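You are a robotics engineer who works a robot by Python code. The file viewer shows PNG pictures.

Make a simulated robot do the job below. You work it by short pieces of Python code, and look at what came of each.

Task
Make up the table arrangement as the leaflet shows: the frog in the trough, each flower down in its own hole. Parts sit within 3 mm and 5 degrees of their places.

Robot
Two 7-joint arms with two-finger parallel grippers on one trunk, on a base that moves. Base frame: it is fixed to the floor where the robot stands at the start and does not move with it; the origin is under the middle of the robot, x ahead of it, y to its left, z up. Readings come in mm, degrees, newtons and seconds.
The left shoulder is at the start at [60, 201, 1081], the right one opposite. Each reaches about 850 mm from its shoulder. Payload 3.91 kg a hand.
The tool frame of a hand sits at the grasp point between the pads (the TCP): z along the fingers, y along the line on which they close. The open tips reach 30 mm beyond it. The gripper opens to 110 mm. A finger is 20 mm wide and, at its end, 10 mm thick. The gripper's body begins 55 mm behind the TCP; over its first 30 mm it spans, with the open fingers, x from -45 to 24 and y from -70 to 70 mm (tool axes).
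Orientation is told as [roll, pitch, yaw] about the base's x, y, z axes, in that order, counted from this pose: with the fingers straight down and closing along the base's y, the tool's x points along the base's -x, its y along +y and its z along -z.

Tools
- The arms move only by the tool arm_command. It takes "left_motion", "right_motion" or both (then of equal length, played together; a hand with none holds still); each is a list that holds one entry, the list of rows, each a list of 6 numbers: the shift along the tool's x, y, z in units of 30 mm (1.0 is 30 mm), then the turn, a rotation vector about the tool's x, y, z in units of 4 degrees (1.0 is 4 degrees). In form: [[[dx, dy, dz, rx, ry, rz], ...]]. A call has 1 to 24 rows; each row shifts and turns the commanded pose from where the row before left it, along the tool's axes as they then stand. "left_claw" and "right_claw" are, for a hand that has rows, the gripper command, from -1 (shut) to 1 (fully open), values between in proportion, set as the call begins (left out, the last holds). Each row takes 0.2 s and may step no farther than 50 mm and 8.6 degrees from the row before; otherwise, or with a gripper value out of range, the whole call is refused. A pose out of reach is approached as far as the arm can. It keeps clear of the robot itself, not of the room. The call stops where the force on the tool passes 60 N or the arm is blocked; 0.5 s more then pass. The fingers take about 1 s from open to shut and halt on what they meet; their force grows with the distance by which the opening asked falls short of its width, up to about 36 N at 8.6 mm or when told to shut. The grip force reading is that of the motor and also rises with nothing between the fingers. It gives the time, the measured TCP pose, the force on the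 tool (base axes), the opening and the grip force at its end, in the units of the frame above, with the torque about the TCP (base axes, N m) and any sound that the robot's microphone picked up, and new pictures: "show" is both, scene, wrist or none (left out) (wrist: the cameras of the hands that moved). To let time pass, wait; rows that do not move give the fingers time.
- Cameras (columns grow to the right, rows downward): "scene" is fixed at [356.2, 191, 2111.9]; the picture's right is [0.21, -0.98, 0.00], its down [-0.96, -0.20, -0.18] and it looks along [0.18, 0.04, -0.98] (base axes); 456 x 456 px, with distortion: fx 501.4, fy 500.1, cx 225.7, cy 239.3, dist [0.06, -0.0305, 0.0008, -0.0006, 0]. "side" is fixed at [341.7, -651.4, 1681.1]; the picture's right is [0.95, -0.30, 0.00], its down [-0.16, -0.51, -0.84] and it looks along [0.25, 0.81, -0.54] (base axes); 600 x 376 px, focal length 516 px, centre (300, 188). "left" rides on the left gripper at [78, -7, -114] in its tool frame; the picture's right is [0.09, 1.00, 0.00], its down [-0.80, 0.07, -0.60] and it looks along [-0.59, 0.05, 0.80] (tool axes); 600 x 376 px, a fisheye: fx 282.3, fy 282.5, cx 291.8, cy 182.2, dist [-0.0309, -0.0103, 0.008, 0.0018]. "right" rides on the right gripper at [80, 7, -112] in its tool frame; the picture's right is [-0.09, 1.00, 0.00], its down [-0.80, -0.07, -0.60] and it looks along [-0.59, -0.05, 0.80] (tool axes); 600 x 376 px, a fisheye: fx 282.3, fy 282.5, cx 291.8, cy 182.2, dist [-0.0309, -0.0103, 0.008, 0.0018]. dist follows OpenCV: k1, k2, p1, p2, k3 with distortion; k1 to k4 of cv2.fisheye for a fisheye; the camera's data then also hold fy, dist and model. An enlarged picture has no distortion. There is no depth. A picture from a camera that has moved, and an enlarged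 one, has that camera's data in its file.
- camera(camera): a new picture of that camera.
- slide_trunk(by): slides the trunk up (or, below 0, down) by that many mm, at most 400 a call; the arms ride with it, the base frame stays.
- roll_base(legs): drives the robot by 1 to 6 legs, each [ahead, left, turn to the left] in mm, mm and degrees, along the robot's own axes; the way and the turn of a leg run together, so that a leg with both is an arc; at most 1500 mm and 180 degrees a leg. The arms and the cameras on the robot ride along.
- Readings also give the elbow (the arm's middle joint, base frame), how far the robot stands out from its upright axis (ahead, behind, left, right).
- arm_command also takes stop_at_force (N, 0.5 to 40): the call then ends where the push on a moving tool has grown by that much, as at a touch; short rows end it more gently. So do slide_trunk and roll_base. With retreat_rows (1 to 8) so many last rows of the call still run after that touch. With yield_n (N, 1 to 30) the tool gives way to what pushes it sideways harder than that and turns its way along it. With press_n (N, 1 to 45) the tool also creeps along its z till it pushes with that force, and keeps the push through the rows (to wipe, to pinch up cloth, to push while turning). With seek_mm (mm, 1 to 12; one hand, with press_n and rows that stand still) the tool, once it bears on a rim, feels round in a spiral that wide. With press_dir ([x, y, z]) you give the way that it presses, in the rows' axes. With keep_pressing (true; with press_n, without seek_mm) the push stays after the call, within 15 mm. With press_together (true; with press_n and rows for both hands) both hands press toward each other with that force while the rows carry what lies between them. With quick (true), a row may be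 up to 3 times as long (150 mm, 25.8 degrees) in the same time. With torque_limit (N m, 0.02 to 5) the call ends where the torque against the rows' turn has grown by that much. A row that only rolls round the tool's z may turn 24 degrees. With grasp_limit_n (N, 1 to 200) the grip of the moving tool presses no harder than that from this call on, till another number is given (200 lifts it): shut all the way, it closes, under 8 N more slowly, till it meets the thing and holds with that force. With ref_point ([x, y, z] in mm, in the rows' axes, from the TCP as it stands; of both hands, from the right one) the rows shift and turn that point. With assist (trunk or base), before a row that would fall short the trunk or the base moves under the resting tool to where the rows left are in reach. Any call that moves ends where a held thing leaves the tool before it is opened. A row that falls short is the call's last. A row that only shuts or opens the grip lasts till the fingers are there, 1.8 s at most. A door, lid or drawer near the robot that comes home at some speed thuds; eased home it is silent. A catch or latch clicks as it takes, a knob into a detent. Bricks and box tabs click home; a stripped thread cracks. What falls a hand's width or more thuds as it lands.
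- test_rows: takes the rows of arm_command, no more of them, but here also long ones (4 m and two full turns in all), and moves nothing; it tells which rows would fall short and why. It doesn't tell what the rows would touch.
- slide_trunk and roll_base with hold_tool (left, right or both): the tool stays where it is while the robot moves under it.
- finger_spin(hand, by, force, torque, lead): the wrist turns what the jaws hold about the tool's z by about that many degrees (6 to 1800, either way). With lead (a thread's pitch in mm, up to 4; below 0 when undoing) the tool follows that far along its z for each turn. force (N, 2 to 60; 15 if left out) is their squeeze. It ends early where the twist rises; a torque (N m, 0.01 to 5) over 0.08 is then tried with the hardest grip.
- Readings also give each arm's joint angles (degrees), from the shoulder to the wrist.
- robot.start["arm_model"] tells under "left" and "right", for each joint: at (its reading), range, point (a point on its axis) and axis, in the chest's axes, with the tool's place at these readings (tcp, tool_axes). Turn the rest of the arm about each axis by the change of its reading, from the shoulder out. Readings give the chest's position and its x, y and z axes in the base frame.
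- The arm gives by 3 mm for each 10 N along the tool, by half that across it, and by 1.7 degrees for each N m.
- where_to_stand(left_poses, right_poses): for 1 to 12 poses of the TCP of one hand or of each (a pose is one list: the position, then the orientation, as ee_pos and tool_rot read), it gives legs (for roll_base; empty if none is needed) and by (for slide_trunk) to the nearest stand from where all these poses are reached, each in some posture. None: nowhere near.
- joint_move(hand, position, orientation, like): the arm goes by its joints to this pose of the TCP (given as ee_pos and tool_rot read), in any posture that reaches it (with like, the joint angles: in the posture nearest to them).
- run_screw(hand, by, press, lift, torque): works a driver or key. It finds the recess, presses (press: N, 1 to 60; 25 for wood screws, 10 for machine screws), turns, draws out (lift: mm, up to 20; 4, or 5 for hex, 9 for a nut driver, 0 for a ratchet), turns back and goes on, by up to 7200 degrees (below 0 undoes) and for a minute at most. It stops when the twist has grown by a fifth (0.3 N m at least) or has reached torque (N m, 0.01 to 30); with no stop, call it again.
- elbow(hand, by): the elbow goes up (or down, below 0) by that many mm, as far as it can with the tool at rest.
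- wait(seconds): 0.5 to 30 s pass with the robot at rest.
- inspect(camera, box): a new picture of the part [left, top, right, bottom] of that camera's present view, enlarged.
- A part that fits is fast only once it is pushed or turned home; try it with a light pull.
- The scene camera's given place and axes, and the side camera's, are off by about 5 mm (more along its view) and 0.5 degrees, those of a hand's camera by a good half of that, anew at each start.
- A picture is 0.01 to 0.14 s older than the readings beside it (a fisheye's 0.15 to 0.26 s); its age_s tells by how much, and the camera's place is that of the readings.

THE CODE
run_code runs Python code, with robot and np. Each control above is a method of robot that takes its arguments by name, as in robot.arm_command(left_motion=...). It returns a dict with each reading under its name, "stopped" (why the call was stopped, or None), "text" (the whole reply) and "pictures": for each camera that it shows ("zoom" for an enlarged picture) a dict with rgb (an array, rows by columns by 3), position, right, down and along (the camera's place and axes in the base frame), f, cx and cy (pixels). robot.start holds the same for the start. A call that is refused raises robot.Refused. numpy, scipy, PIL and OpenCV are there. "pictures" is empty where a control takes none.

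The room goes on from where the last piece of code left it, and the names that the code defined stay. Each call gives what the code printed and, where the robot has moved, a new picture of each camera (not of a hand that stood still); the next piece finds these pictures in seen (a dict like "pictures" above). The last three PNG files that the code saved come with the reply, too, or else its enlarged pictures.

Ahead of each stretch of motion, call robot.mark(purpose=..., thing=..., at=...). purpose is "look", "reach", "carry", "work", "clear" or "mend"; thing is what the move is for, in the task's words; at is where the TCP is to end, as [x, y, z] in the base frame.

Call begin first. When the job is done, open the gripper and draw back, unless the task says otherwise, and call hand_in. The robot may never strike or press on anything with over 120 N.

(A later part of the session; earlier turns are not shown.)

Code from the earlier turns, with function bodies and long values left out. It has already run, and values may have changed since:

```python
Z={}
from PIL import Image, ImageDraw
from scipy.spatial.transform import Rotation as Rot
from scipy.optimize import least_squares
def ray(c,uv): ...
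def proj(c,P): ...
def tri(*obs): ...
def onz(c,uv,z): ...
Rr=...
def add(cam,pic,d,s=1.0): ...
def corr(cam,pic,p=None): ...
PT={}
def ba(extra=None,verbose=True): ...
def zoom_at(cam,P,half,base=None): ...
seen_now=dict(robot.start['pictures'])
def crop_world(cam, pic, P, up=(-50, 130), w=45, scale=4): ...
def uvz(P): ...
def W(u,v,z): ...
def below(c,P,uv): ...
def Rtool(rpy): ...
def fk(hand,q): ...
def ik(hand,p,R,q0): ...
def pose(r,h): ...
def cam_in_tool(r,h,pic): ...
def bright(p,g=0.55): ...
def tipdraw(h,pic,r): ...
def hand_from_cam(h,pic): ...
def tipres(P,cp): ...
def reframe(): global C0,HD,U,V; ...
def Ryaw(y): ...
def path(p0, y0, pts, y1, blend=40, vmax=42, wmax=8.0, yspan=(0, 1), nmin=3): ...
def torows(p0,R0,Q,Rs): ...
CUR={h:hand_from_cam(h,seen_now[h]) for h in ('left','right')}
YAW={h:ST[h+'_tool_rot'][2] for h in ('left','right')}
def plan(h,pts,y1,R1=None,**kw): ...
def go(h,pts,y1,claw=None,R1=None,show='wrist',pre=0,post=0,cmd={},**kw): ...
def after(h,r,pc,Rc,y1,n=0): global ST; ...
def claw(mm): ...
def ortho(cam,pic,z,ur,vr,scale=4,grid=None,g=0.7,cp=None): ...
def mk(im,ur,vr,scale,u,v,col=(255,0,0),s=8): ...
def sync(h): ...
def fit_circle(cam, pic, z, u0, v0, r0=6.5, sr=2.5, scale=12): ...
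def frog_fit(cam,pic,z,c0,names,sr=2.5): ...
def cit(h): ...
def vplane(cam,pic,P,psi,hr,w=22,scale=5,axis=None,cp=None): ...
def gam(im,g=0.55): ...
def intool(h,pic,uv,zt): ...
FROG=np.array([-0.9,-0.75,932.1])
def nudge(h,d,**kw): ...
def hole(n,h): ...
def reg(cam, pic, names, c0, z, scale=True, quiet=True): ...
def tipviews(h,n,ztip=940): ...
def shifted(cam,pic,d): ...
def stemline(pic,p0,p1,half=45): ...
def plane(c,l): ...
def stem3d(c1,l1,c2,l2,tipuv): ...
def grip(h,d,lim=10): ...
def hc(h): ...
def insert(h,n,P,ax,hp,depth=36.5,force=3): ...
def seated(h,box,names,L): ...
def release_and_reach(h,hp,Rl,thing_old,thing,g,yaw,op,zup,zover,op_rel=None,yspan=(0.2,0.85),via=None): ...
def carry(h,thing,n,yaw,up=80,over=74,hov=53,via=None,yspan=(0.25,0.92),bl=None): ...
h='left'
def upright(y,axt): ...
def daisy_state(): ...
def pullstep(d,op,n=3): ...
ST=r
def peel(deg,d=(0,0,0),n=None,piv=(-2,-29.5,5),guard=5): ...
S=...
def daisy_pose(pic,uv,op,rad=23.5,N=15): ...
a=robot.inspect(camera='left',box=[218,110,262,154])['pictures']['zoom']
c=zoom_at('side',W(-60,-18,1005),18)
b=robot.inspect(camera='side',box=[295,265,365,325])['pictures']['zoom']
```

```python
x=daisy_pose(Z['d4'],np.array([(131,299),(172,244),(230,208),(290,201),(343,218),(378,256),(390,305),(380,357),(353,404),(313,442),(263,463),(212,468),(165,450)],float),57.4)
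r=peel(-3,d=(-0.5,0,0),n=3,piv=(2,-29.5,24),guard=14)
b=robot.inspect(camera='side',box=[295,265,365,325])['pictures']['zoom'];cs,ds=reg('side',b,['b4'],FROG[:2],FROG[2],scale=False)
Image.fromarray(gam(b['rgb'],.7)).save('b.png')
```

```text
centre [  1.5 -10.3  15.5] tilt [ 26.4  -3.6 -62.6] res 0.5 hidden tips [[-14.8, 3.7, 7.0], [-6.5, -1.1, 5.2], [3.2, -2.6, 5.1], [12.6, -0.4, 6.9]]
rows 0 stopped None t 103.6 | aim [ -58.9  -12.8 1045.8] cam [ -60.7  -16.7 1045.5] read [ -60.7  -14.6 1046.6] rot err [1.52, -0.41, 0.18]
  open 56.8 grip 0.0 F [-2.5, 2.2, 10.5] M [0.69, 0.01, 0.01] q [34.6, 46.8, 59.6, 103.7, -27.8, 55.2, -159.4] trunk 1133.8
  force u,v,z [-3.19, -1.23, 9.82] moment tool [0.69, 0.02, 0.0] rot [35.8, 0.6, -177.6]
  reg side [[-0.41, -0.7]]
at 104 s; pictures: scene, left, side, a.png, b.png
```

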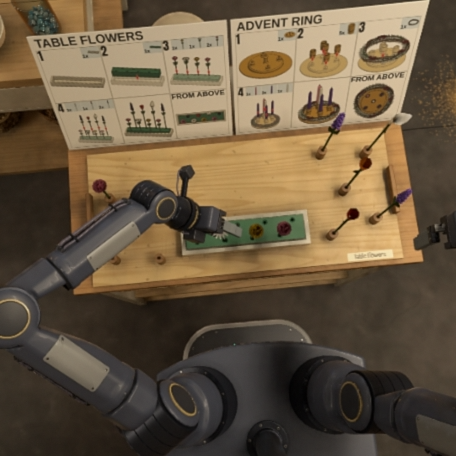

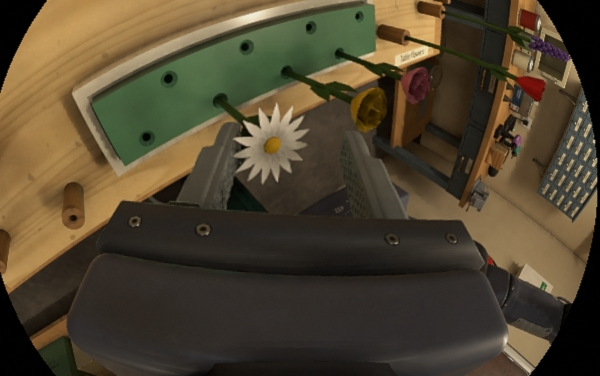

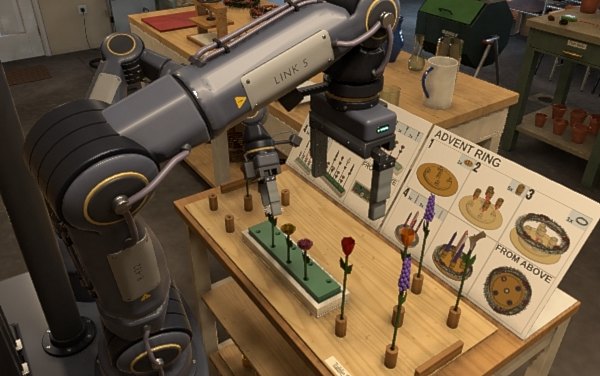

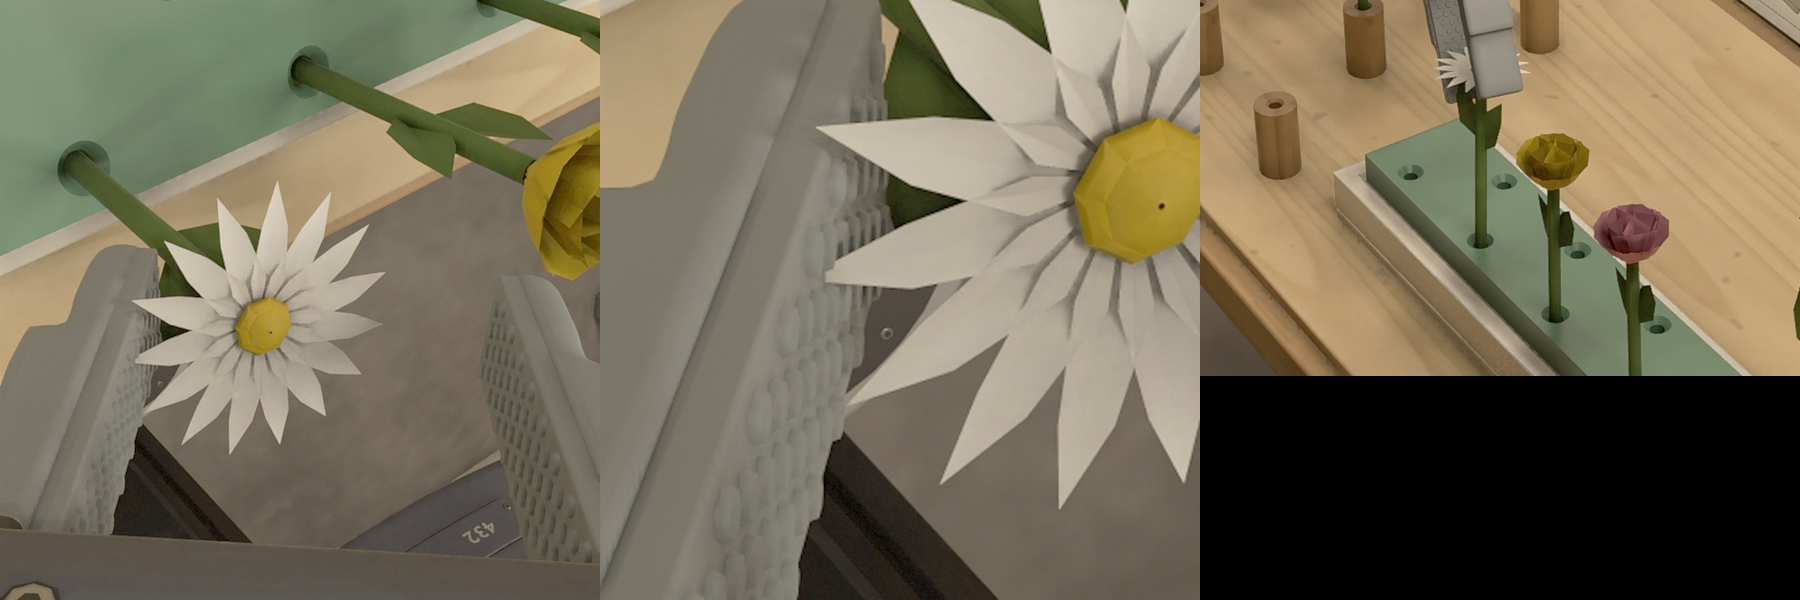

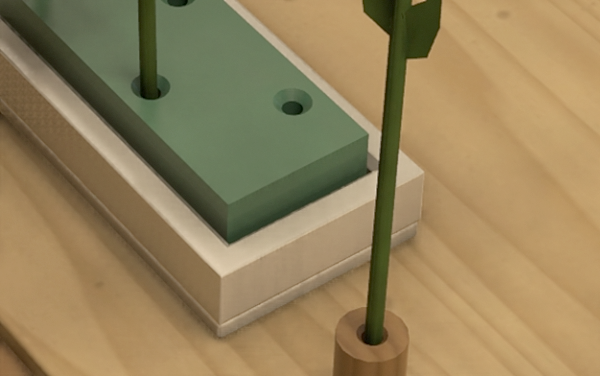

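```python
x=daisy_pose(Z['d4'],np.array([(131,301),(164,240),(218,198),(277,180),(331,191),(370,224),(386,272),(383,324),(361,374),(325,417),(280,445),(230,455),(182,445)],float),56.8)
r=peel(-4,d=(-0.7,0.4,0.3),n=3,piv=(2,-29.5,20),guard=12)
b=robot.inspect(camera='side',box=[295,265,365,325])['pictures']['zoom'];cs,ds=reg('side',b,['b4'],FROG[:2],FROG[2],scale=False)
Image.fromarray(gam(b['rgb'],.7)).save('b.png')
```

```text
centre [ 4.  -9.9 16.4] tilt [ 30.7  -4.2 -69. ] res 0.4 hidden tips [[-14.0, 6.1, 7.6], [-6.3, 0.6, 5.0], [3.2, -1.7, 4.4], [12.8, -0.6, 5.8]]
rows 0 stopped None t 105.0 | aim [ -61.9  -11.8 1046.8] cam [ -63.3  -15.9 1043.2] read [ -62.8  -11.8 1043.8] rot err [0.37, 0.07, 0.07]
  open 58.0 grip 0.0 F [-0.4, 0.6, -0.4] M [-0.04, 0.0, -0.03] q [39.3, 51.7, 63.9, 103.1, -28.3, 56.3, -160.6] trunk 1132.9
  force u,v,z [-0.31, 0.25, 0.23] moment tool [-0.04, -0.02, 0.02] rot [40.9, 0.2, -177.8]
  reg side [[-0.39, -0.69]]
at 105 s; pictures: scene, left, side, a.png, b.png
```

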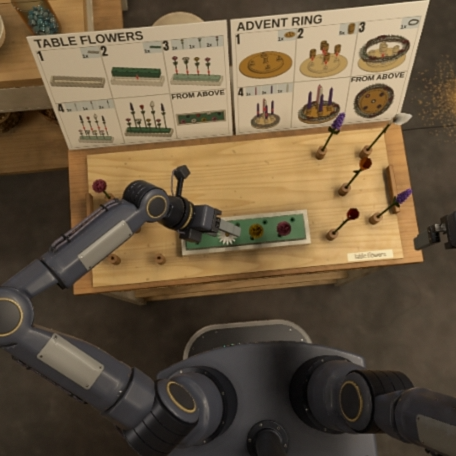

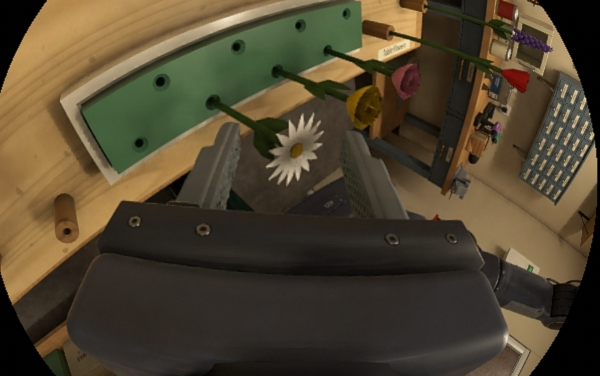

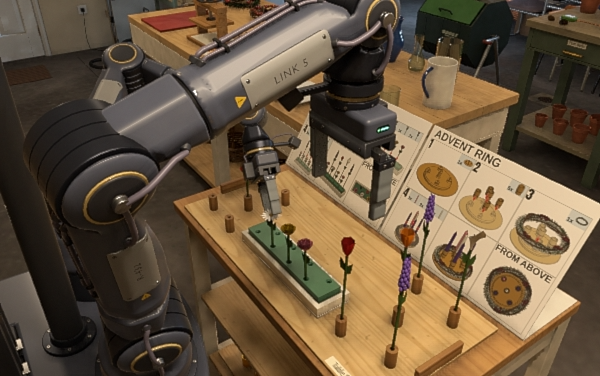

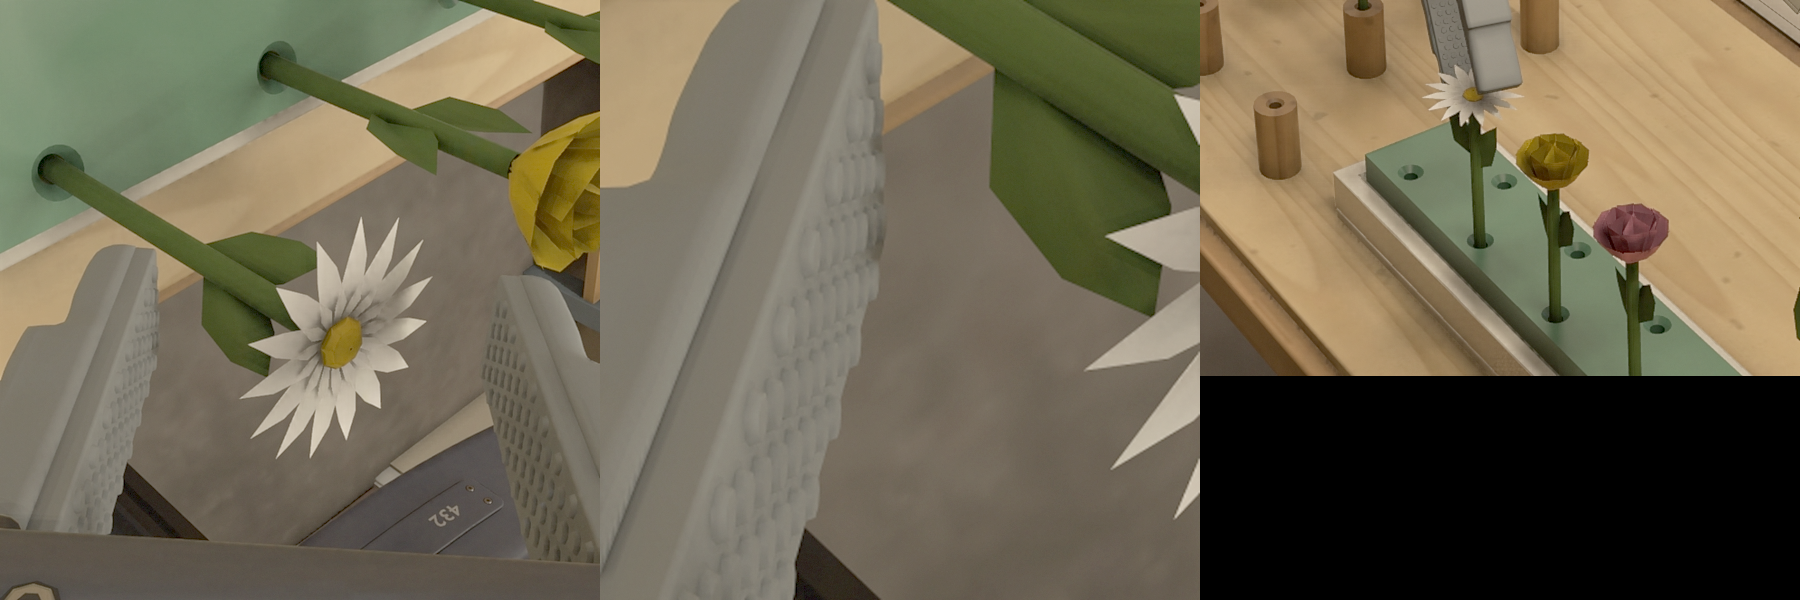

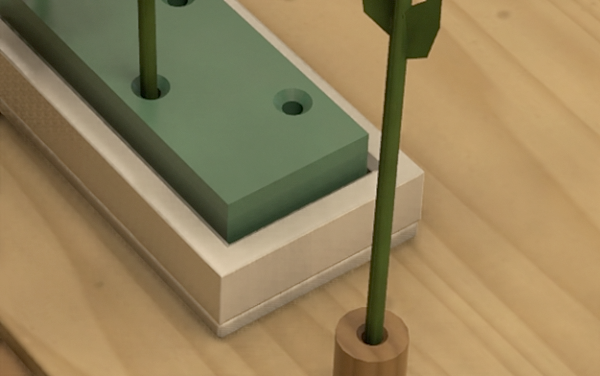

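```python
pic=robot.inspect(camera='left',box=[120,15,320,165])['pictures']['zoom']
ch,dh=reg('left',pic,['f1','b1','b2'],FROG[:2]+[-1,-3],929.5)
hp=hc('left')+dh;print(hp,uvz(CUR[h][0]))
R=CUR[h][1];CUR[h]=(W(*hp),R);p=CUR[h][0]
g=uvz(PT['H_pinkB']);g[2]=1027
pts=[p-R[:,2]*105,W(g[0],g[1],1112),W(*g)]
rows,Q,Rs=plan(h,pts,HD-95,blend=[35,32],vmax=30,wmax=7.3,yspan=(0.22,0.8))
# be upright again before the last descent
def plan2(h,pts,y1,tspan=(0.15,0.7),R1=None,**kw):
    p0,R0=CUR[h];Q,Y=path(p0,YAW[h],pts,y1,**kw);n=len(Y)
    e0=Rot.from_matrix(Ryaw(YAW[h]).T@R0).as_rotvec();e1=np.zeros(3) if R1 is None else Rot.from_matrix(Ryaw(y1).T@R1).as_rotvec()
    s=np.clip(((np.arange(n)+1)/n-tspan[0])/(tspan[1]-tspan[0]),0,1)
    Rs=[Ryaw(y)@Rot.from_rotvec(e0+(e1-e0)*si).as_matrix() for si,y in zip(s,Y)]
    return torows(p0,R0,Q,Rs),Q,Rs
plan=plan2
kw=dict(blend=[35,32],vmax=30,wmax=7.3,yspan=(0.18,0.82),tspan=(0.15,0.75))
rows,Q,Rs=plan(h,pts,HD-95,**kw)
print(len(rows),np.linalg.norm(np.array(rows)[:,3:],axis=1).max()*4,robot.test_rows(left_motion=[rows])['text'])
for q,Rq in zip(Q,Rs): print(uvz(q),'tips',uvz(q+Rq@[0,-33,30]),uvz(q+Rq@[0,33,30]),'cam z',round((q+Rq@[95,0,-100])[2]))
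```

```text
reg left   centre [0.73, -5.95, 930.64] yaw -0.1 scale 1.006 res [0.0, 0.0, 0.0] | rel. hand [64.06, 9.92, -112.54]
[ -65.   -10.7 1044.6] [ -61.9  -11.8 1046.8]
Traceback (most recent call last):
  File "code67", line 19, in <module>
    print(len(rows),np.linalg.norm(np.array(rows)[:,3:],axis=1).max()*4,robot.test_rows(left_motion=[rows])['text'])
                                                                        ~~~~~~~~~~~~~~~^^^^^^^^^^^^^^^^^^^^
Refused: the rows must be a list of 1 to 24 entries
at 105 s; pictures: 224_zoom.png
```

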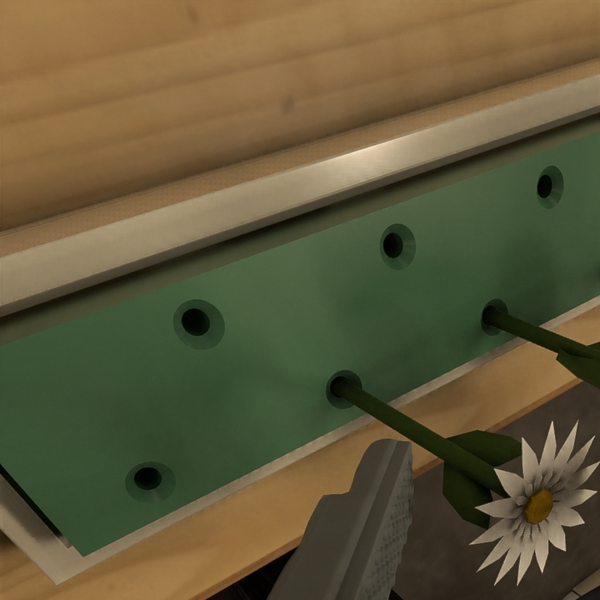

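```python
pts=[p-R[:,2]*100,W(g[0],g[1],1112),W(g[0],g[1],1066)]
kw=dict(blend=[35,32],vmax=30,wmax=7.4,yspan=(0.15,0.92),tspan=(0.15,0.85))
rows,Q,Rs=plan(h,pts,HD-105,**kw)
print(len(rows),np.linalg.norm(np.array(rows)[:,3:],axis=1).max()*4);tr=robot.test_rows(left_motion=[rows])['text'];print(tr)
for q,Rq in zip(Q,Rs): print(uvz(q),'tips',uvz(q+Rq@[0,-33,30]),uvz(q+Rq@[0,33,30]),'cam z',round((q+Rq@[95,0,-100])[2]))
if tr.startswith('every row'):
    robot.mark(purpose='reach',thing='pink rose',at=W(*g).tolist())
    r=go(h,pts,HD-105,**kw)
    Z['g1']=robot.inspect(camera='left',box=[215,30,375,215])['pictures']['zoom']
    Z['chk']=zoom_at('side',W(15,-18,975),44)
```

```text
18 8.08106800466374
every row is in reach
[ -67.   -10.1 1047. ] tips [ -71.7   -8.7 1002.7] [ -23.9  -21.7 1046.3] cam z 1122
[ -73.    -8.6 1054.1] tips [ -77.7   -7.1 1009.7] [ -29.9  -20.1 1053.4] cam z 1129
[ -83.    -5.9 1065.8] tips [ -88.5   -4.3 1021.6] [ -39.9  -17.3 1064.4] cam z 1142
[ -97.1   -2.2 1082.3] tips [-105.1   -0.5 1038.5] [ -53.5  -10.9 1078.3] cam z 1162
[-113.3    2.3 1100.6] tips [-124.     3.2 1057.3] [ -69.3   -0.9 1094. ] cam z 1184
[-132.9    9.9 1113.6] tips [-146.     9.3 1071. ] [ -89.3   12.4 1104.6] cam z 1200
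[-154.6   20.8 1118.4] tips [-169.9   18.  1076.7] [-112.2   28.7 1106.9] cam z 1208
[-176.2   33.  1117.8] tips [-193.3   27.6 1076.9] [-135.9   46.1 1103.8] cam z 1209
[-197.8   45.3 1116.9] tips [-216.2   36.7 1077.2] [-160.4   63.1 1100.5] cam z 1211
[-219.4   57.6 1116. ] tips [-238.4   45.4 1077.5] [-185.4   79.4 1097.3] cam z 1212
[-241.1   69.8 1115.2] tips [-260.   54. 1078.] [-211.    95.2 1094.1] cam z 1212
[-262.7   82.1 1114.3] tips [-280.8   62.4 1078.6] [-237.   110.1 1091. ] cam z 1213
[-284.3   94.3 1113.4] tips [-300.9   70.8 1079.3] [-263.2  124.3 1088. ] cam z 1213
[-305.6  106.4 1109.9] tips [-319.9   79.3 1077.5] [-289.2  137.5 1082.5] cam z 1210
[-317.9  113.4 1094. ] tips [-329.2   83.  1063.5] [-306.2  144.8 1064.6] cam z 1194
[-319.7  114.4 1078.6] tips [-328.6   82.6 1048.6] [-310.7  146.2 1048.6] cam z 1179
[-319.7  114.4 1069.1] tips [-328.2   82.5 1039.1] [-311.1  146.3 1039.1] cam z 1169
[-319.7  114.4 1066. ] tips [-328.2   82.5 1036. ] [-311.1  146.3 1036. ] cam z 1166
rows 18 stopped None t 109.6 | aim [-319.7  114.4 1066. ] cam [-314.8  110.8 1067.1] read [-316.1  112.8 1068.6] rot err [0.61, -0.1, 0.02]
  open 58.0 grip 0.0 F [0.0, 0.2, -0.4] M [0.02, -0.04, 0.0] q [27.4, 39.4, 34.0, 73.4, -42.8, 76.7, -92.2] trunk 1132.5
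at 110 s; pictures: scene, left, side, 227_zoom.png, 228_zoom.png
```

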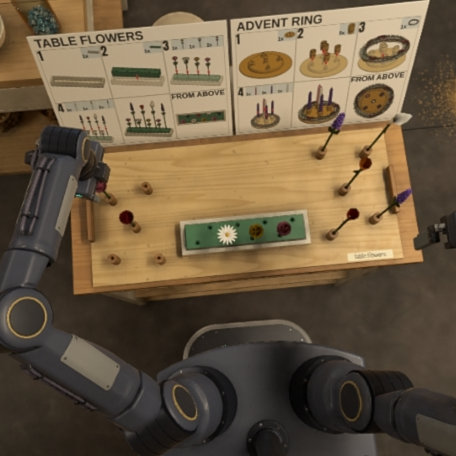

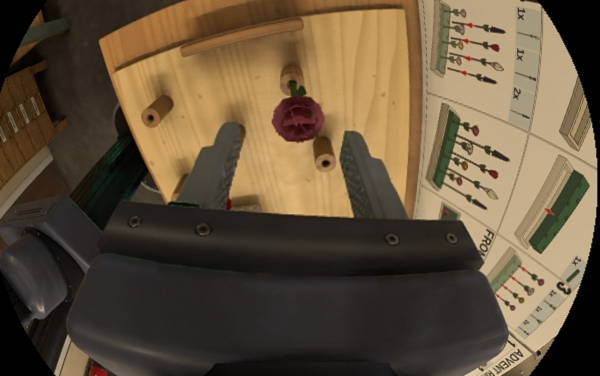

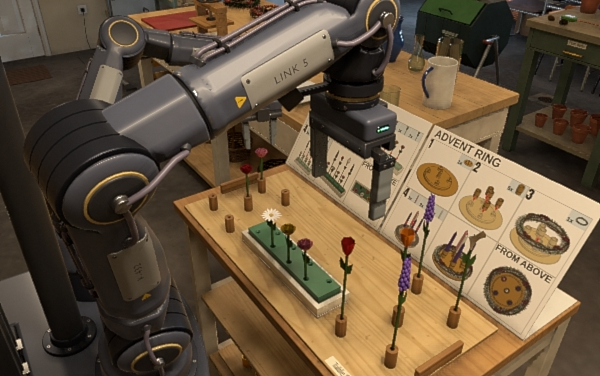

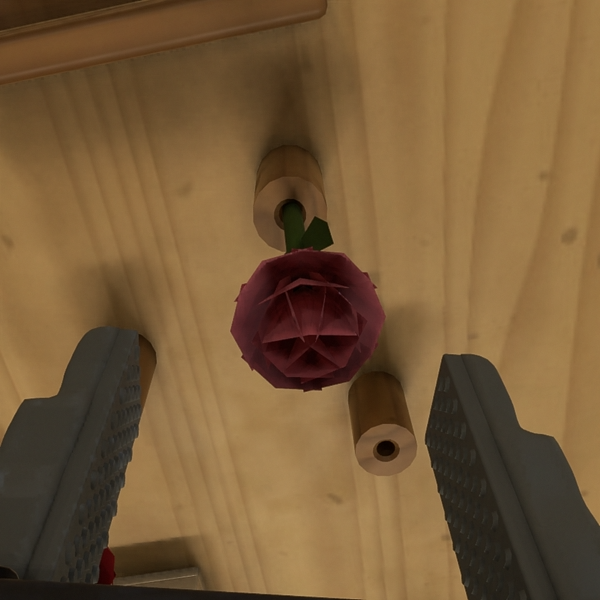

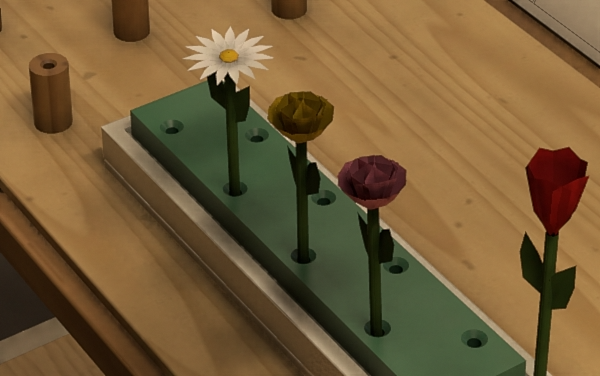

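```python
pic=Z['g1'];c=corr('left',pic);hcur=hc('left')
def regpts(h,pic,obs):
    # shift of this view that puts known points on their pixels
    def f(d): return np.concatenate([proj(shifted(h,pic,d),PT[k])[0]-uv for k,uv in obs.items()])
    s=least_squares(f,np.zeros(3));print('  shift',s.x.round(1),'res',s.fun.round(1));return s.x
dh=regpts('left',pic,{'H_pinkB':(290,213),'H_yellow':(386,449)})
hp=hcur+dh;print(hp)
cc=shifted('left',pic,dh)
for z in (1014,1016): print(z,[uvz(onz(cc,uv,z)) for uv in [(231,330),(385,312),(303,250),(312,390)]],np.mean([uvz(onz(cc,uv,z)) for uv in [(231,330),(385,312),(303,250),(312,390)]],0))
```

```text
shift [-2.2  2.   1.2] res [-0.5  0.2  0.6 -0.3]
[-317.   112.9 1068.3]
1014 [array([-320.9,  101. , 1014. ]), array([-319. ,  134.9, 1014. ]), array([-335.6,  119.6, 1014. ]), array([-303. ,  116.2, 1014. ])] [-319.6  117.9 1014. ]
1016 [array([-321.7,  101.3, 1016. ]), array([-319.9,  134.8, 1016. ]), array([-336.2,  119.6, 1016. ]), array([-304.1,  116.3, 1016. ])] [-320.5  118.  1016. ]
at 110 s; pictures: none, as the robot has not moved
```

```python
CUR[h]=(W(*hp),hand_from_cam(h,pic)[1])
r=go(h,[W(-319.8,115.6,1058),W(-319.8,115.4,1027)],HD-105,claw=claw(48),blend=5,vmax=14,show='none',tspan=(0,0.6))
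r=robot.arm_command(left_motion=[[[0.]*6]],left_claw=-1,grasp_limit_n=6,show='wrist');after(h,r,*CUR[h],YAW[h])
Z['g2']=robot.inspect(camera='left',box=[215,30,375,215])['pictures']['zoom']
```

```text
rows 4 stopped None t 110.8 | aim [-319.8  115.4 1027. ] cam [-321.4  112.8 1024.4] read [-321.4  114.8 1027.2] rot err [-0.36, 0.07, -0.02]
  open 48.0 grip 0.1 F [-0.6, 0.3, 0.1] M [0.01, 0.03, -0.01] q [29.0, 42.7, 32.6, 74.8, -43.7, 72.0, -92.4] trunk 1132.5
rows 0 stopped None t 112.9 | aim [-319.8  115.4 1027. ] cam [-321.6  113.1 1024.7] read [-321.6  115.2 1027.5] rot err [-0.44, 0.07, -0.04]
  open 32.8 grip 8.2 F [0.8, -0.4, 0.5] M [0.0, -0.01, 0.01] q [29.0, 42.7, 32.6, 74.7, -43.6, 72.1, -92.5] trunk 1132.5
at 113 s; pictures: scene, left, side, 233_zoom.png
```

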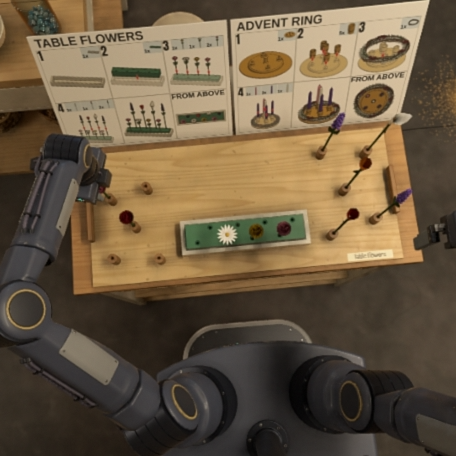

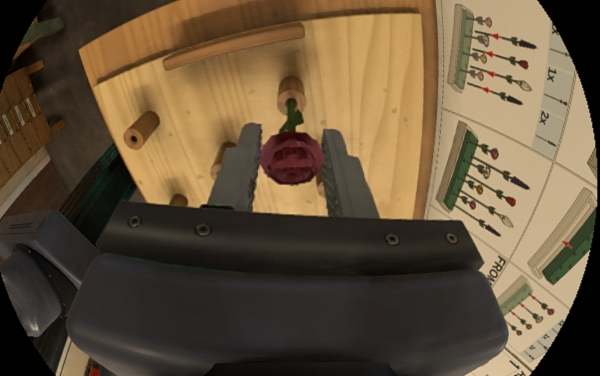

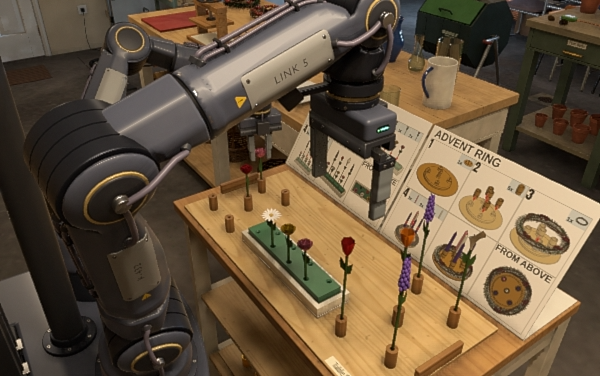

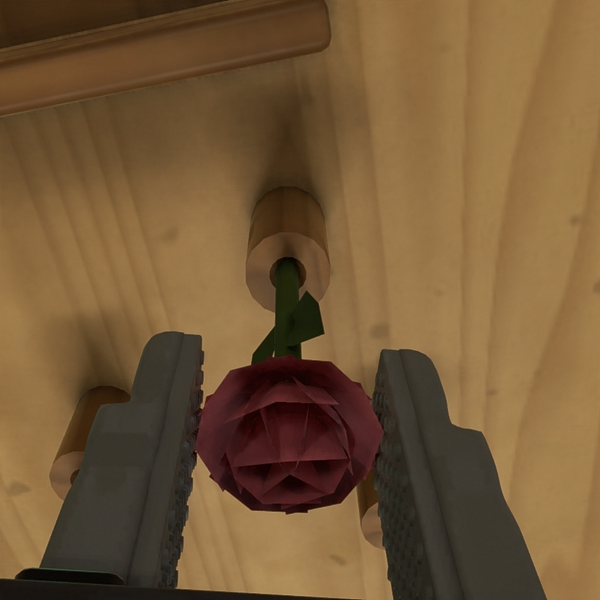

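```python
r,t=carry('left','pink rose','f1',HD-65,via=[(-205,98)],hov=53)
Z['p1']=robot.inspect(camera='left',box=[195,35,395,175])['pictures']['zoom']
Z['p1s']=zoom_at('side',W(t[0],t[1],965),34)
```

```text
rows 15 stopped None t 116.4 | aim [-116.4  -18.2 1080. ] cam [-116.5  -19.8 1079.3] read [-116.7  -19.3 1081.4] rot err [-0.24, 0.25, -0.11]
  open 32.8 grip 8.0 F [0.4, 0.2, -0.4] M [0.0, 0.01, -0.03] q [4.7, 26.7, 31.0, 104.2, -34.5, 66.1, -21.7] trunk 1132.9
at 116 s; pictures: scene, left, side, 236_zoom.png, 237_zoom.png
```

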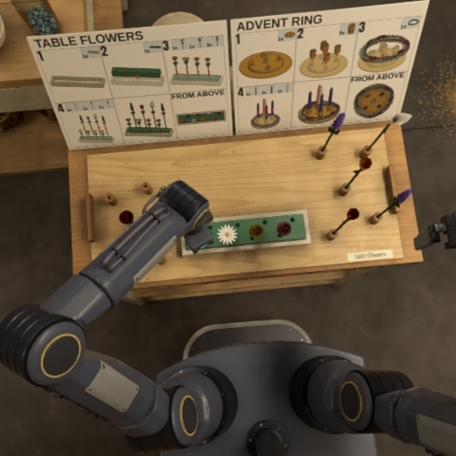

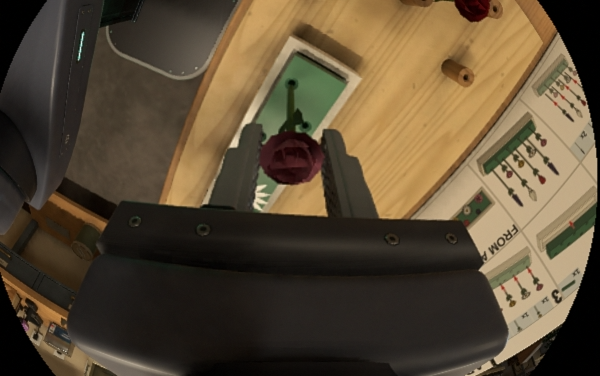

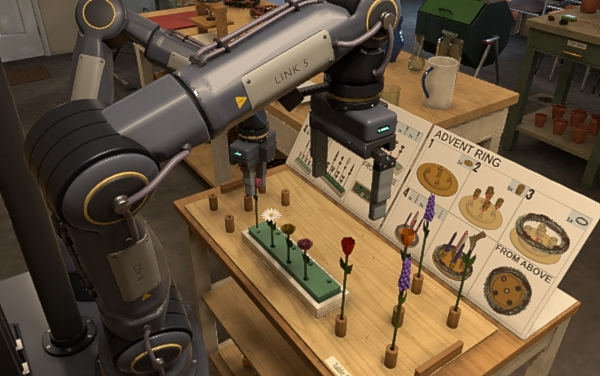

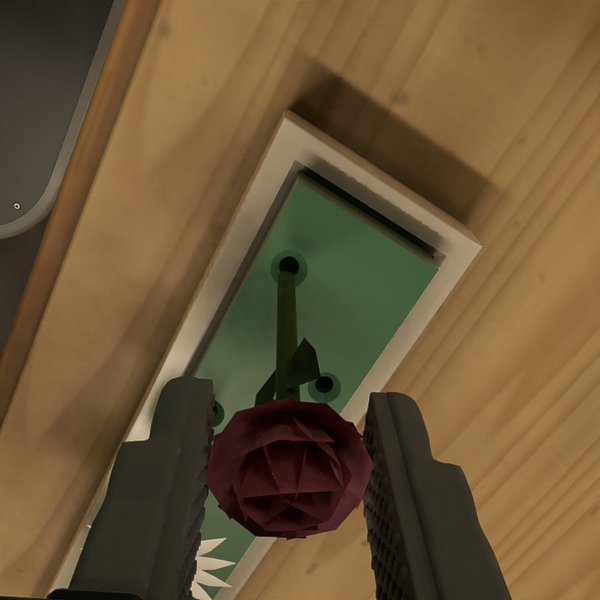

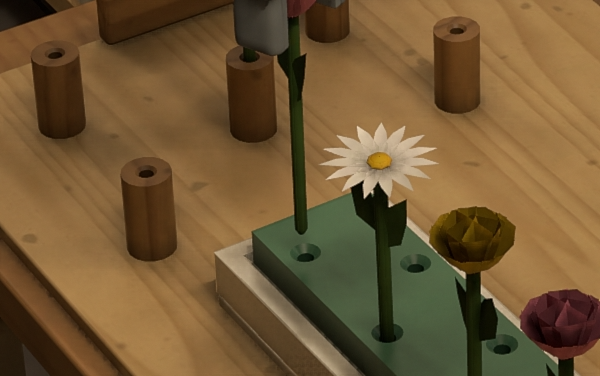

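```python
ch,dh=reg('left',Z['p1'],['f1','b1'],FROG[:2]+[0,-1.5],930.3,scale=False)
cs,ds=reg('side',Z['p1s'],['f1','b1'],FROG[:2],FROG[2],scale=False)
l1=stemline(Z['p1'],(286,285),(287,345),half=18);l2=stemline(Z['p1s'],(297,108),(301,225),half=13)
P,ax=stem3d(ch,l1,cs,l2,(301.5,234))
e=uvz(P)-t;print('tip - hole',e.round(2).tolist());hp=hc('left')+dh;print('hand',hp,'hand - tip',hp-uvz(P))
if np.linalg.norm(e[:2])<6 and 4<e[2]<16 and np.linalg.norm(ax[:2])<0.05:
    dh0=dh
    r,Rl,Lz=insert('left','f1',P,ax,hp)
    pic=robot.inspect(camera='left',box=[215,30,375,215])['pictures']['zoom']
    hp=hc('left')+dh;print('hand',hp,'depth',FROG[2]-(hp[2]-Lz))
    Z['p2s']=zoom_at('side',W(-80,t[1],975),38)
```

```text
reg left [[0.6, -2.21], [0.29, -2.56]]
  reg side [[-0.58, -0.53], [-0.56, -0.52]]
  line [(np.float64(285.9), 285), (np.float64(287.1), 342)] width 17.0 res 0.08
  line [(np.float64(296.0), 108), (np.float64(300.9), 222)] width 11.1 res 0.07
  tip [-116.7, -19.42, 942.09] lean (deg) to u,v [-0.61, 0.56] plane angle 60
tip - hole [-0.3, -1.17, 9.99]
hand [-117.8  -18.2 1081.1] hand - tip [ -1.1   1.2 139. ]
rows 11 stopped stopped in row 11 (left hand): the force on the tool changed by as much as was asked; the commanded pose now lies on the row's line, as far along as the tool got t 119.3 | aim [-116.   -18.4 1034.6] cam [-113.8  -19.5 1036.5] read [-115.3  -20.1 1038.3] rot err [-0.11, -0.09, -0.1]
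  open 32.8 grip 8.0 F [0.3, -0.2, -0.9] M [0.04, -0.01, 0.01] q [4.9, 31.0, 29.4, 107.6, -39.7, 59.8, -17.6] trunk 1132.5
hand [-115.2  -17.9 1038.3] depth 32.77602480824487
at 119 s; pictures: scene, left, side, 240_zoom.png, 241_zoom.png
```

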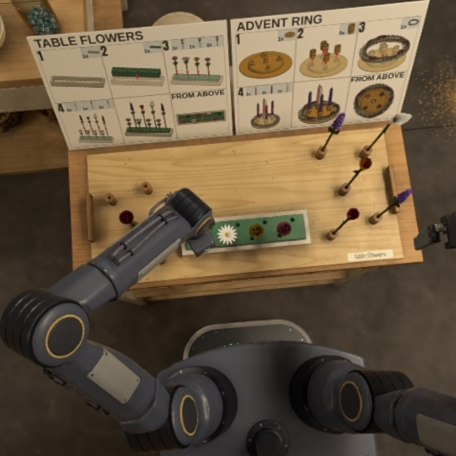

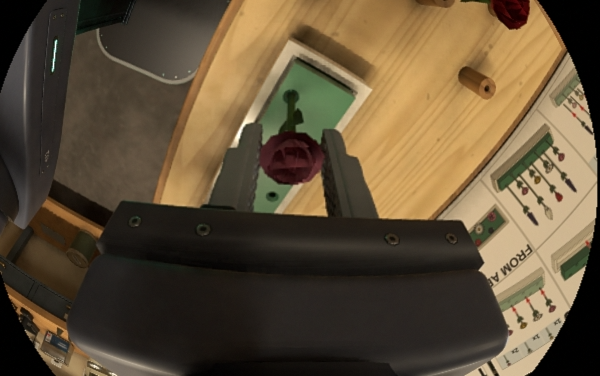

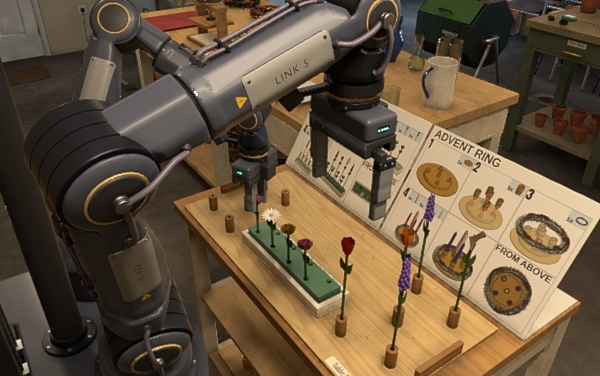

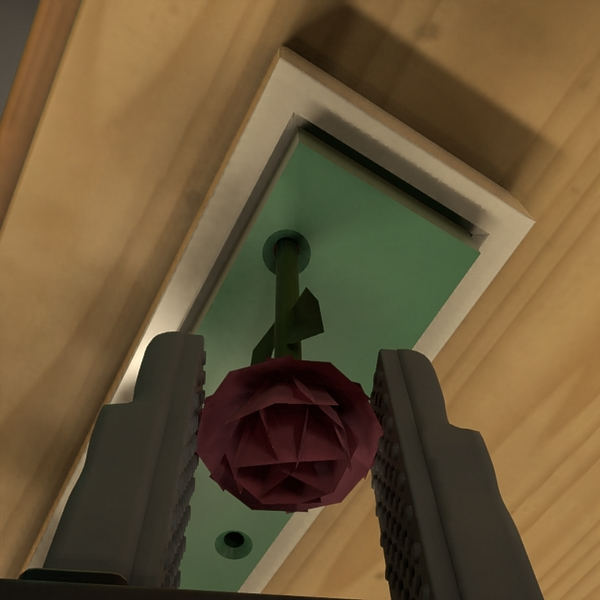

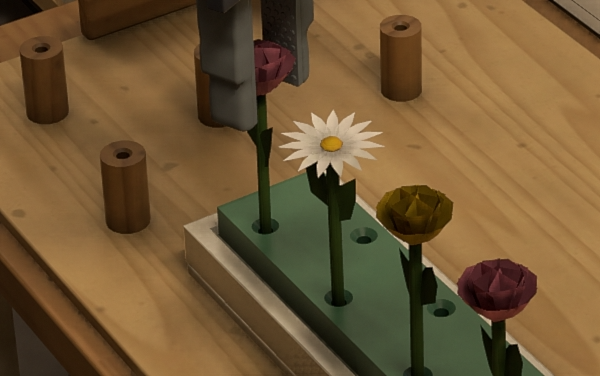

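```python
CUR[h]=(W(*hp),Rl)
robot.mark(purpose='clear',thing='pink rose',at=W(-330,-60,1250).tolist())
r=robot.arm_command(left_motion=[[[0.]*6]*3],left_claw=claw(50),show='wrist');after(h,r,*CUR[h],YAW[h]);print(r['left_mean force'])
Z['g2']=robot.inspect(camera='left',box=[215,30,375,215])['pictures']['zoom']
```

```text
rows 0 stopped None t 120.5 | aim [-115.2  -17.9 1038.3] cam [-113.6  -19.5 1037. ] read [-115.1  -20.1 1038.7] rot err [-0.11, -0.03, -0.1]
  open 50.5 grip 0.1 F [0.0, -1.1, -0.4] M [0.01, 0.01, 0.02] q [4.9, 31.1, 29.4, 107.5, -39.6, 60.0, -17.6] trunk 1132.6
[-0.13, -0.12, 0.0]
at 121 s; pictures: scene, left, side, 244_zoom.png
```

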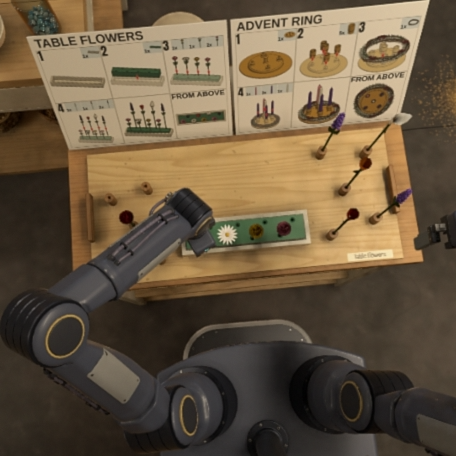

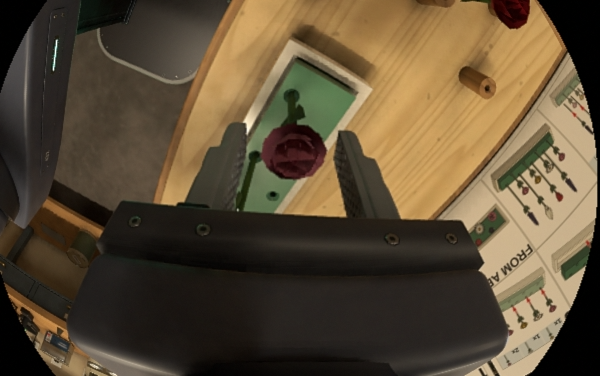

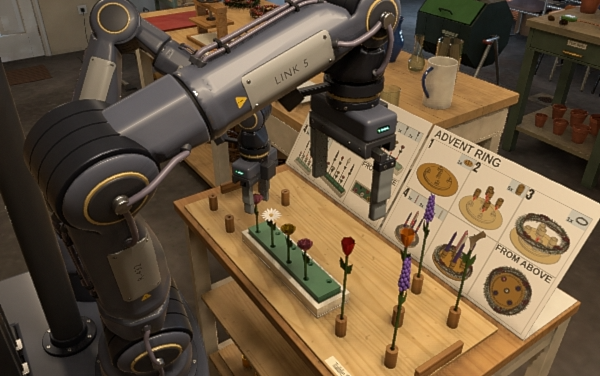

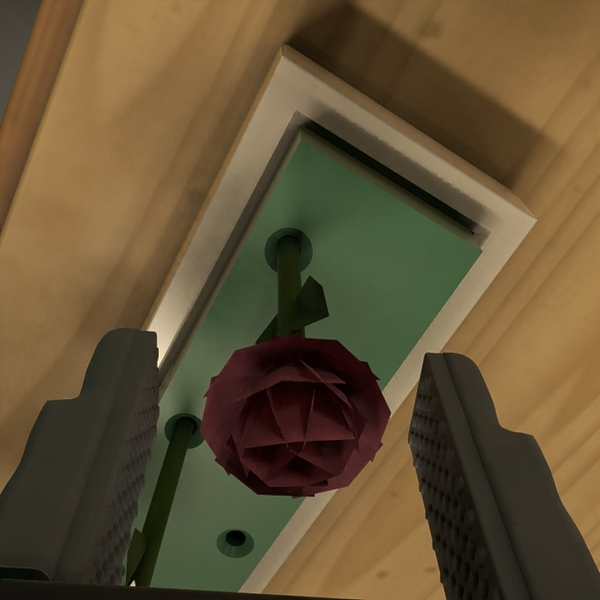

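```python
cR,dR_=corr('scene',Z['sR']),corr('side',Z['dR'])
for k,(a,b,c,d) in Rr.items():
    p,e=tri((cR,c),(dR_,d));print(k,uvz(p),e,uvz(PT['H_'+k]))
p,e=tri((cR,(193,342)),(dR_,(177,110)),(corr('right',Z['r4']),(464,303)));print(uvz(p),e);Tt=uvz(p)
seen_now['right']=robot.camera(camera='right')['pictures']['right']
pic=robot.inspect(camera='right',box=[265,70,395,205])['pictures']['zoom'];Z['r6']=pic
print(hc('right'))
for k in ['H_tulip','H_lavF','H_orange','H_calla','H_lavB']: print(k,proj(corr('right',pic),PT[k]))
```

```text
tulip [ 210.8  -24.  1120.1] [0.3 0.3] [209.8 -24.9 930.7]
lavF [ 321.5    7.4 1148.1] [0.7 0.7] [319.5   4.5 930.7]
orange [ 251.3   79.7 1120.6] [0.4 0.4] [254.7  84.4 930.7]
lavB [ 212.6  181.7 1142.7] [0.6 0.6] [209.7 184.1 930.7]
calla [ 347.1  162.3 1147.3] [0.9 0.9] [319.8 174.  930.7]
[ 211.2  -24.1 1119.9] [0.4 0.5 0.6]
[ 312.9 -124.2 1338.3]
H_tulip [[370.3 116.5]]
H_lavF [[138.9 200.1]]
H_orange [[276.9 335.6]]
H_calla [[165.4 484.9]]
H_lavB [[359.4 483.9]]
at 121 s; pictures: 247_zoom.png
```

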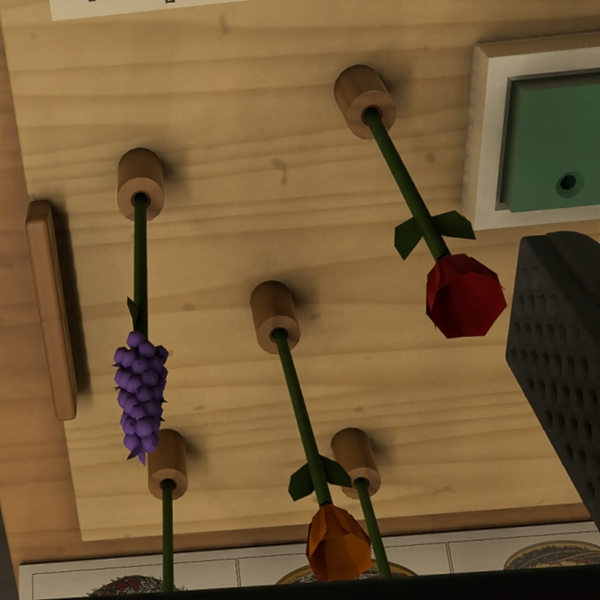

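```python
dr=regpts('right',Z['r6'],{'H_tulip':(371.5,116.5),'H_lavF':(140.5,200),'H_orange':(279,335),'H_calla':(168,484),'H_lavB':(362,483)})
dr[2]=np.clip(dr[2],-1,2)
CUR['right']=(W(*(hc('right')+dr)),hand_from_cam('right',Z['r6'])[1]);YAW['right']=16.4
g=np.array([210.5,-24.4,1131.])
pl=uvz(CUR['left'][0])
ptsL=[W(pl[0],pl[1],1135),W(-305,125,1150)];ptsR=[W(g[0],g[1],1225),W(*g)]
n=14
rl,Ql,Rsl=plan('left',ptsL,HD-35,blend=40,vmax=45,yspan=(0.3,1),nmin=n)
rr,Qr,Rsr=plan('right',ptsR,HD-3,blend=45,vmax=45,yspan=(0,0.7),nmin=n)
print(len(rl),len(rr));tr=robot.test_rows(left_motion=[rl],right_motion=[rr])['text'];print(tr)
if len(rl)==len(rr) and 'short' not in tr:
    robot.mark(purpose='reach',thing='red tulip',at=W(*g).tolist())
    r=robot.arm_command(left_motion=[rl],right_motion=[rr],right_claw=claw(48),show='wrist')
    after('left',r,Ql[-1],Rsl[-1],HD-35);after('right',r,Qr[-1],Rsr[-1],HD-3)
    Z['g1']=robot.inspect(camera='right',box=[215,30,375,215])['pictures']['zoom']
    Z['g1s']=zoom_at('side',W(g[0],g[1],1095),42)
```

```text
shift [ 1.1 -0.5  1.4] res [ 0.8 -0.1  0.8 -0.2 -0.2  0.  -0.6  0.1 -1.1  0.1]
14 14
every row is in reach
rows 0 stopped None t 124.5 | aim [-305.  125. 1150.] cam [-305.6  123.  1148.3] read [-305.1  122.4 1150.8] rot err [0.21, 0.04, -0.07]
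  open 50.5 grip 0.0 F [0.5, -0.4, 0.4] M [0.01, -0.03, 0.04] q [14.4, 35.1, 20.7, 62.3, -31.9, 86.1, -28.8] trunk 1132.6
rows 0 stopped None t 124.5 | aim [ 210.5  -24.4 1131. ] cam [ 209.   -23.8 1131.6] read [ 208.5  -25.3 1131.1] rot err [0.31, 0.03, -0.13]
  open 47.8 grip 0.1 F [0.2, -0.1, 0.0] M [0.03, 0.02, 0.03] q [2.5, 14.5, 15.6, 101.6, -24.7, 70.6, 24.7] trunk 1132.6
at 124 s; pictures: scene, right, left, side, 250_zoom.png, 251_zoom.png
```

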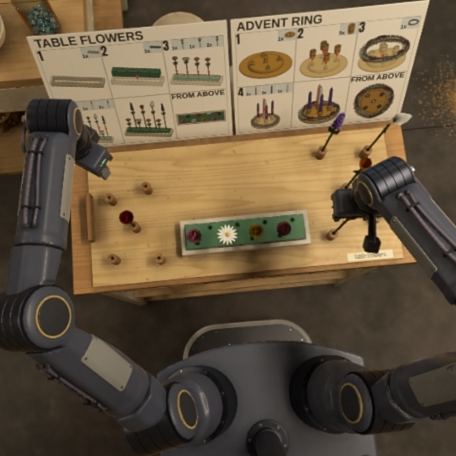

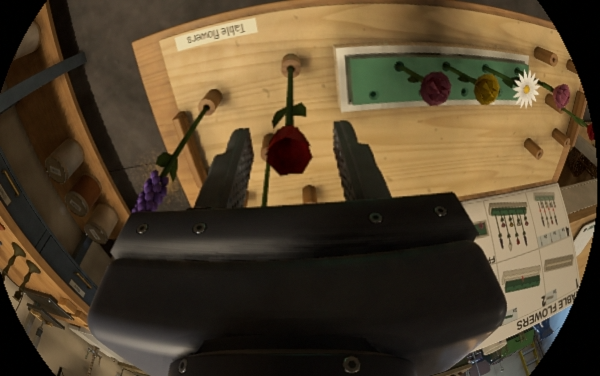

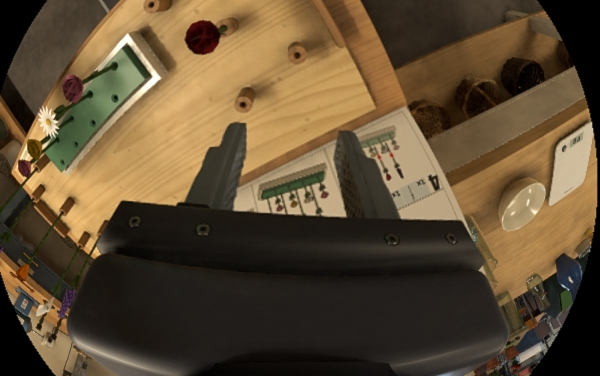

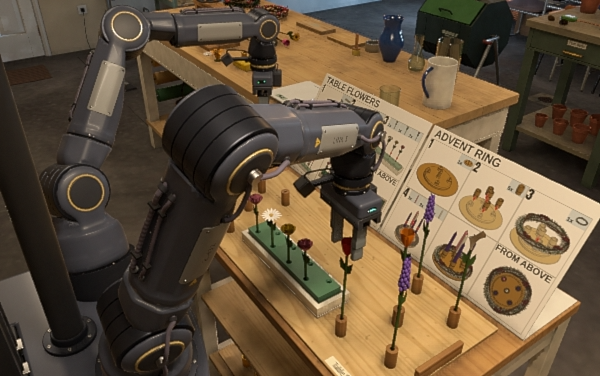

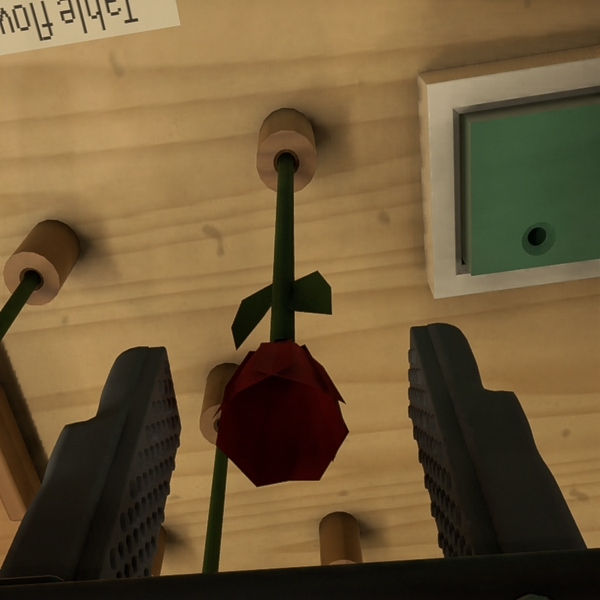

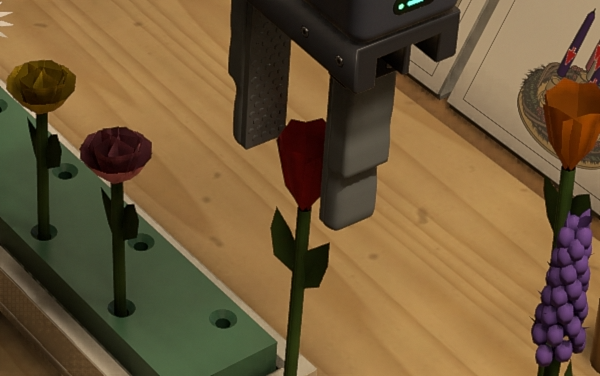

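```python
h='right';pic=Z['g1']
A=intool(h,pic,(282,431),11.3);B=intool(h,pic,(287,161),201)
print(A,B)
p,R=CUR[h]
d=0.6*A+0.4*B;d[2]=0;print(d)
r=go(h,[p+R@d],YAW[h],claw=-1,nmin=2,post=1,cmd=dict(grasp_limit_n=6),show='none')
if r[h+'_grasp_force']<4:
    r=robot.arm_command(right_motion=[[[0.]*6]],right_claw=-1,show='wrist');after(h,r,*CUR[h],YAW[h])
Z['g2']=robot.inspect(camera='right',box=[215,30,375,215])['pictures']['zoom']
Z['g2s']=zoom_at('side',W(g[0],g[1],1095),42)
```

```text
[-0.5 -1.7 11.3] [  1.6  -1.1 201. ]
[ 0.3 -1.5  0. ]
rows 3 stopped None t 127.6 | aim [ 211.9  -24.8 1131. ] cam [ 210.6  -23.2 1131.4] read [ 211.   -24.6 1132.5] rot err [0.12, 0.19, -0.19]
  open 25.1 grip 5.9 F [-0.1, 0.3, 1.1] M [0.09, 0.01, -0.02] q [2.6, 14.5, 15.5, 101.3, -24.7, 70.9, 24.2] trunk 1132.6
at 128 s; pictures: scene, right, side, 255_zoom.png, 256_zoom.png
```

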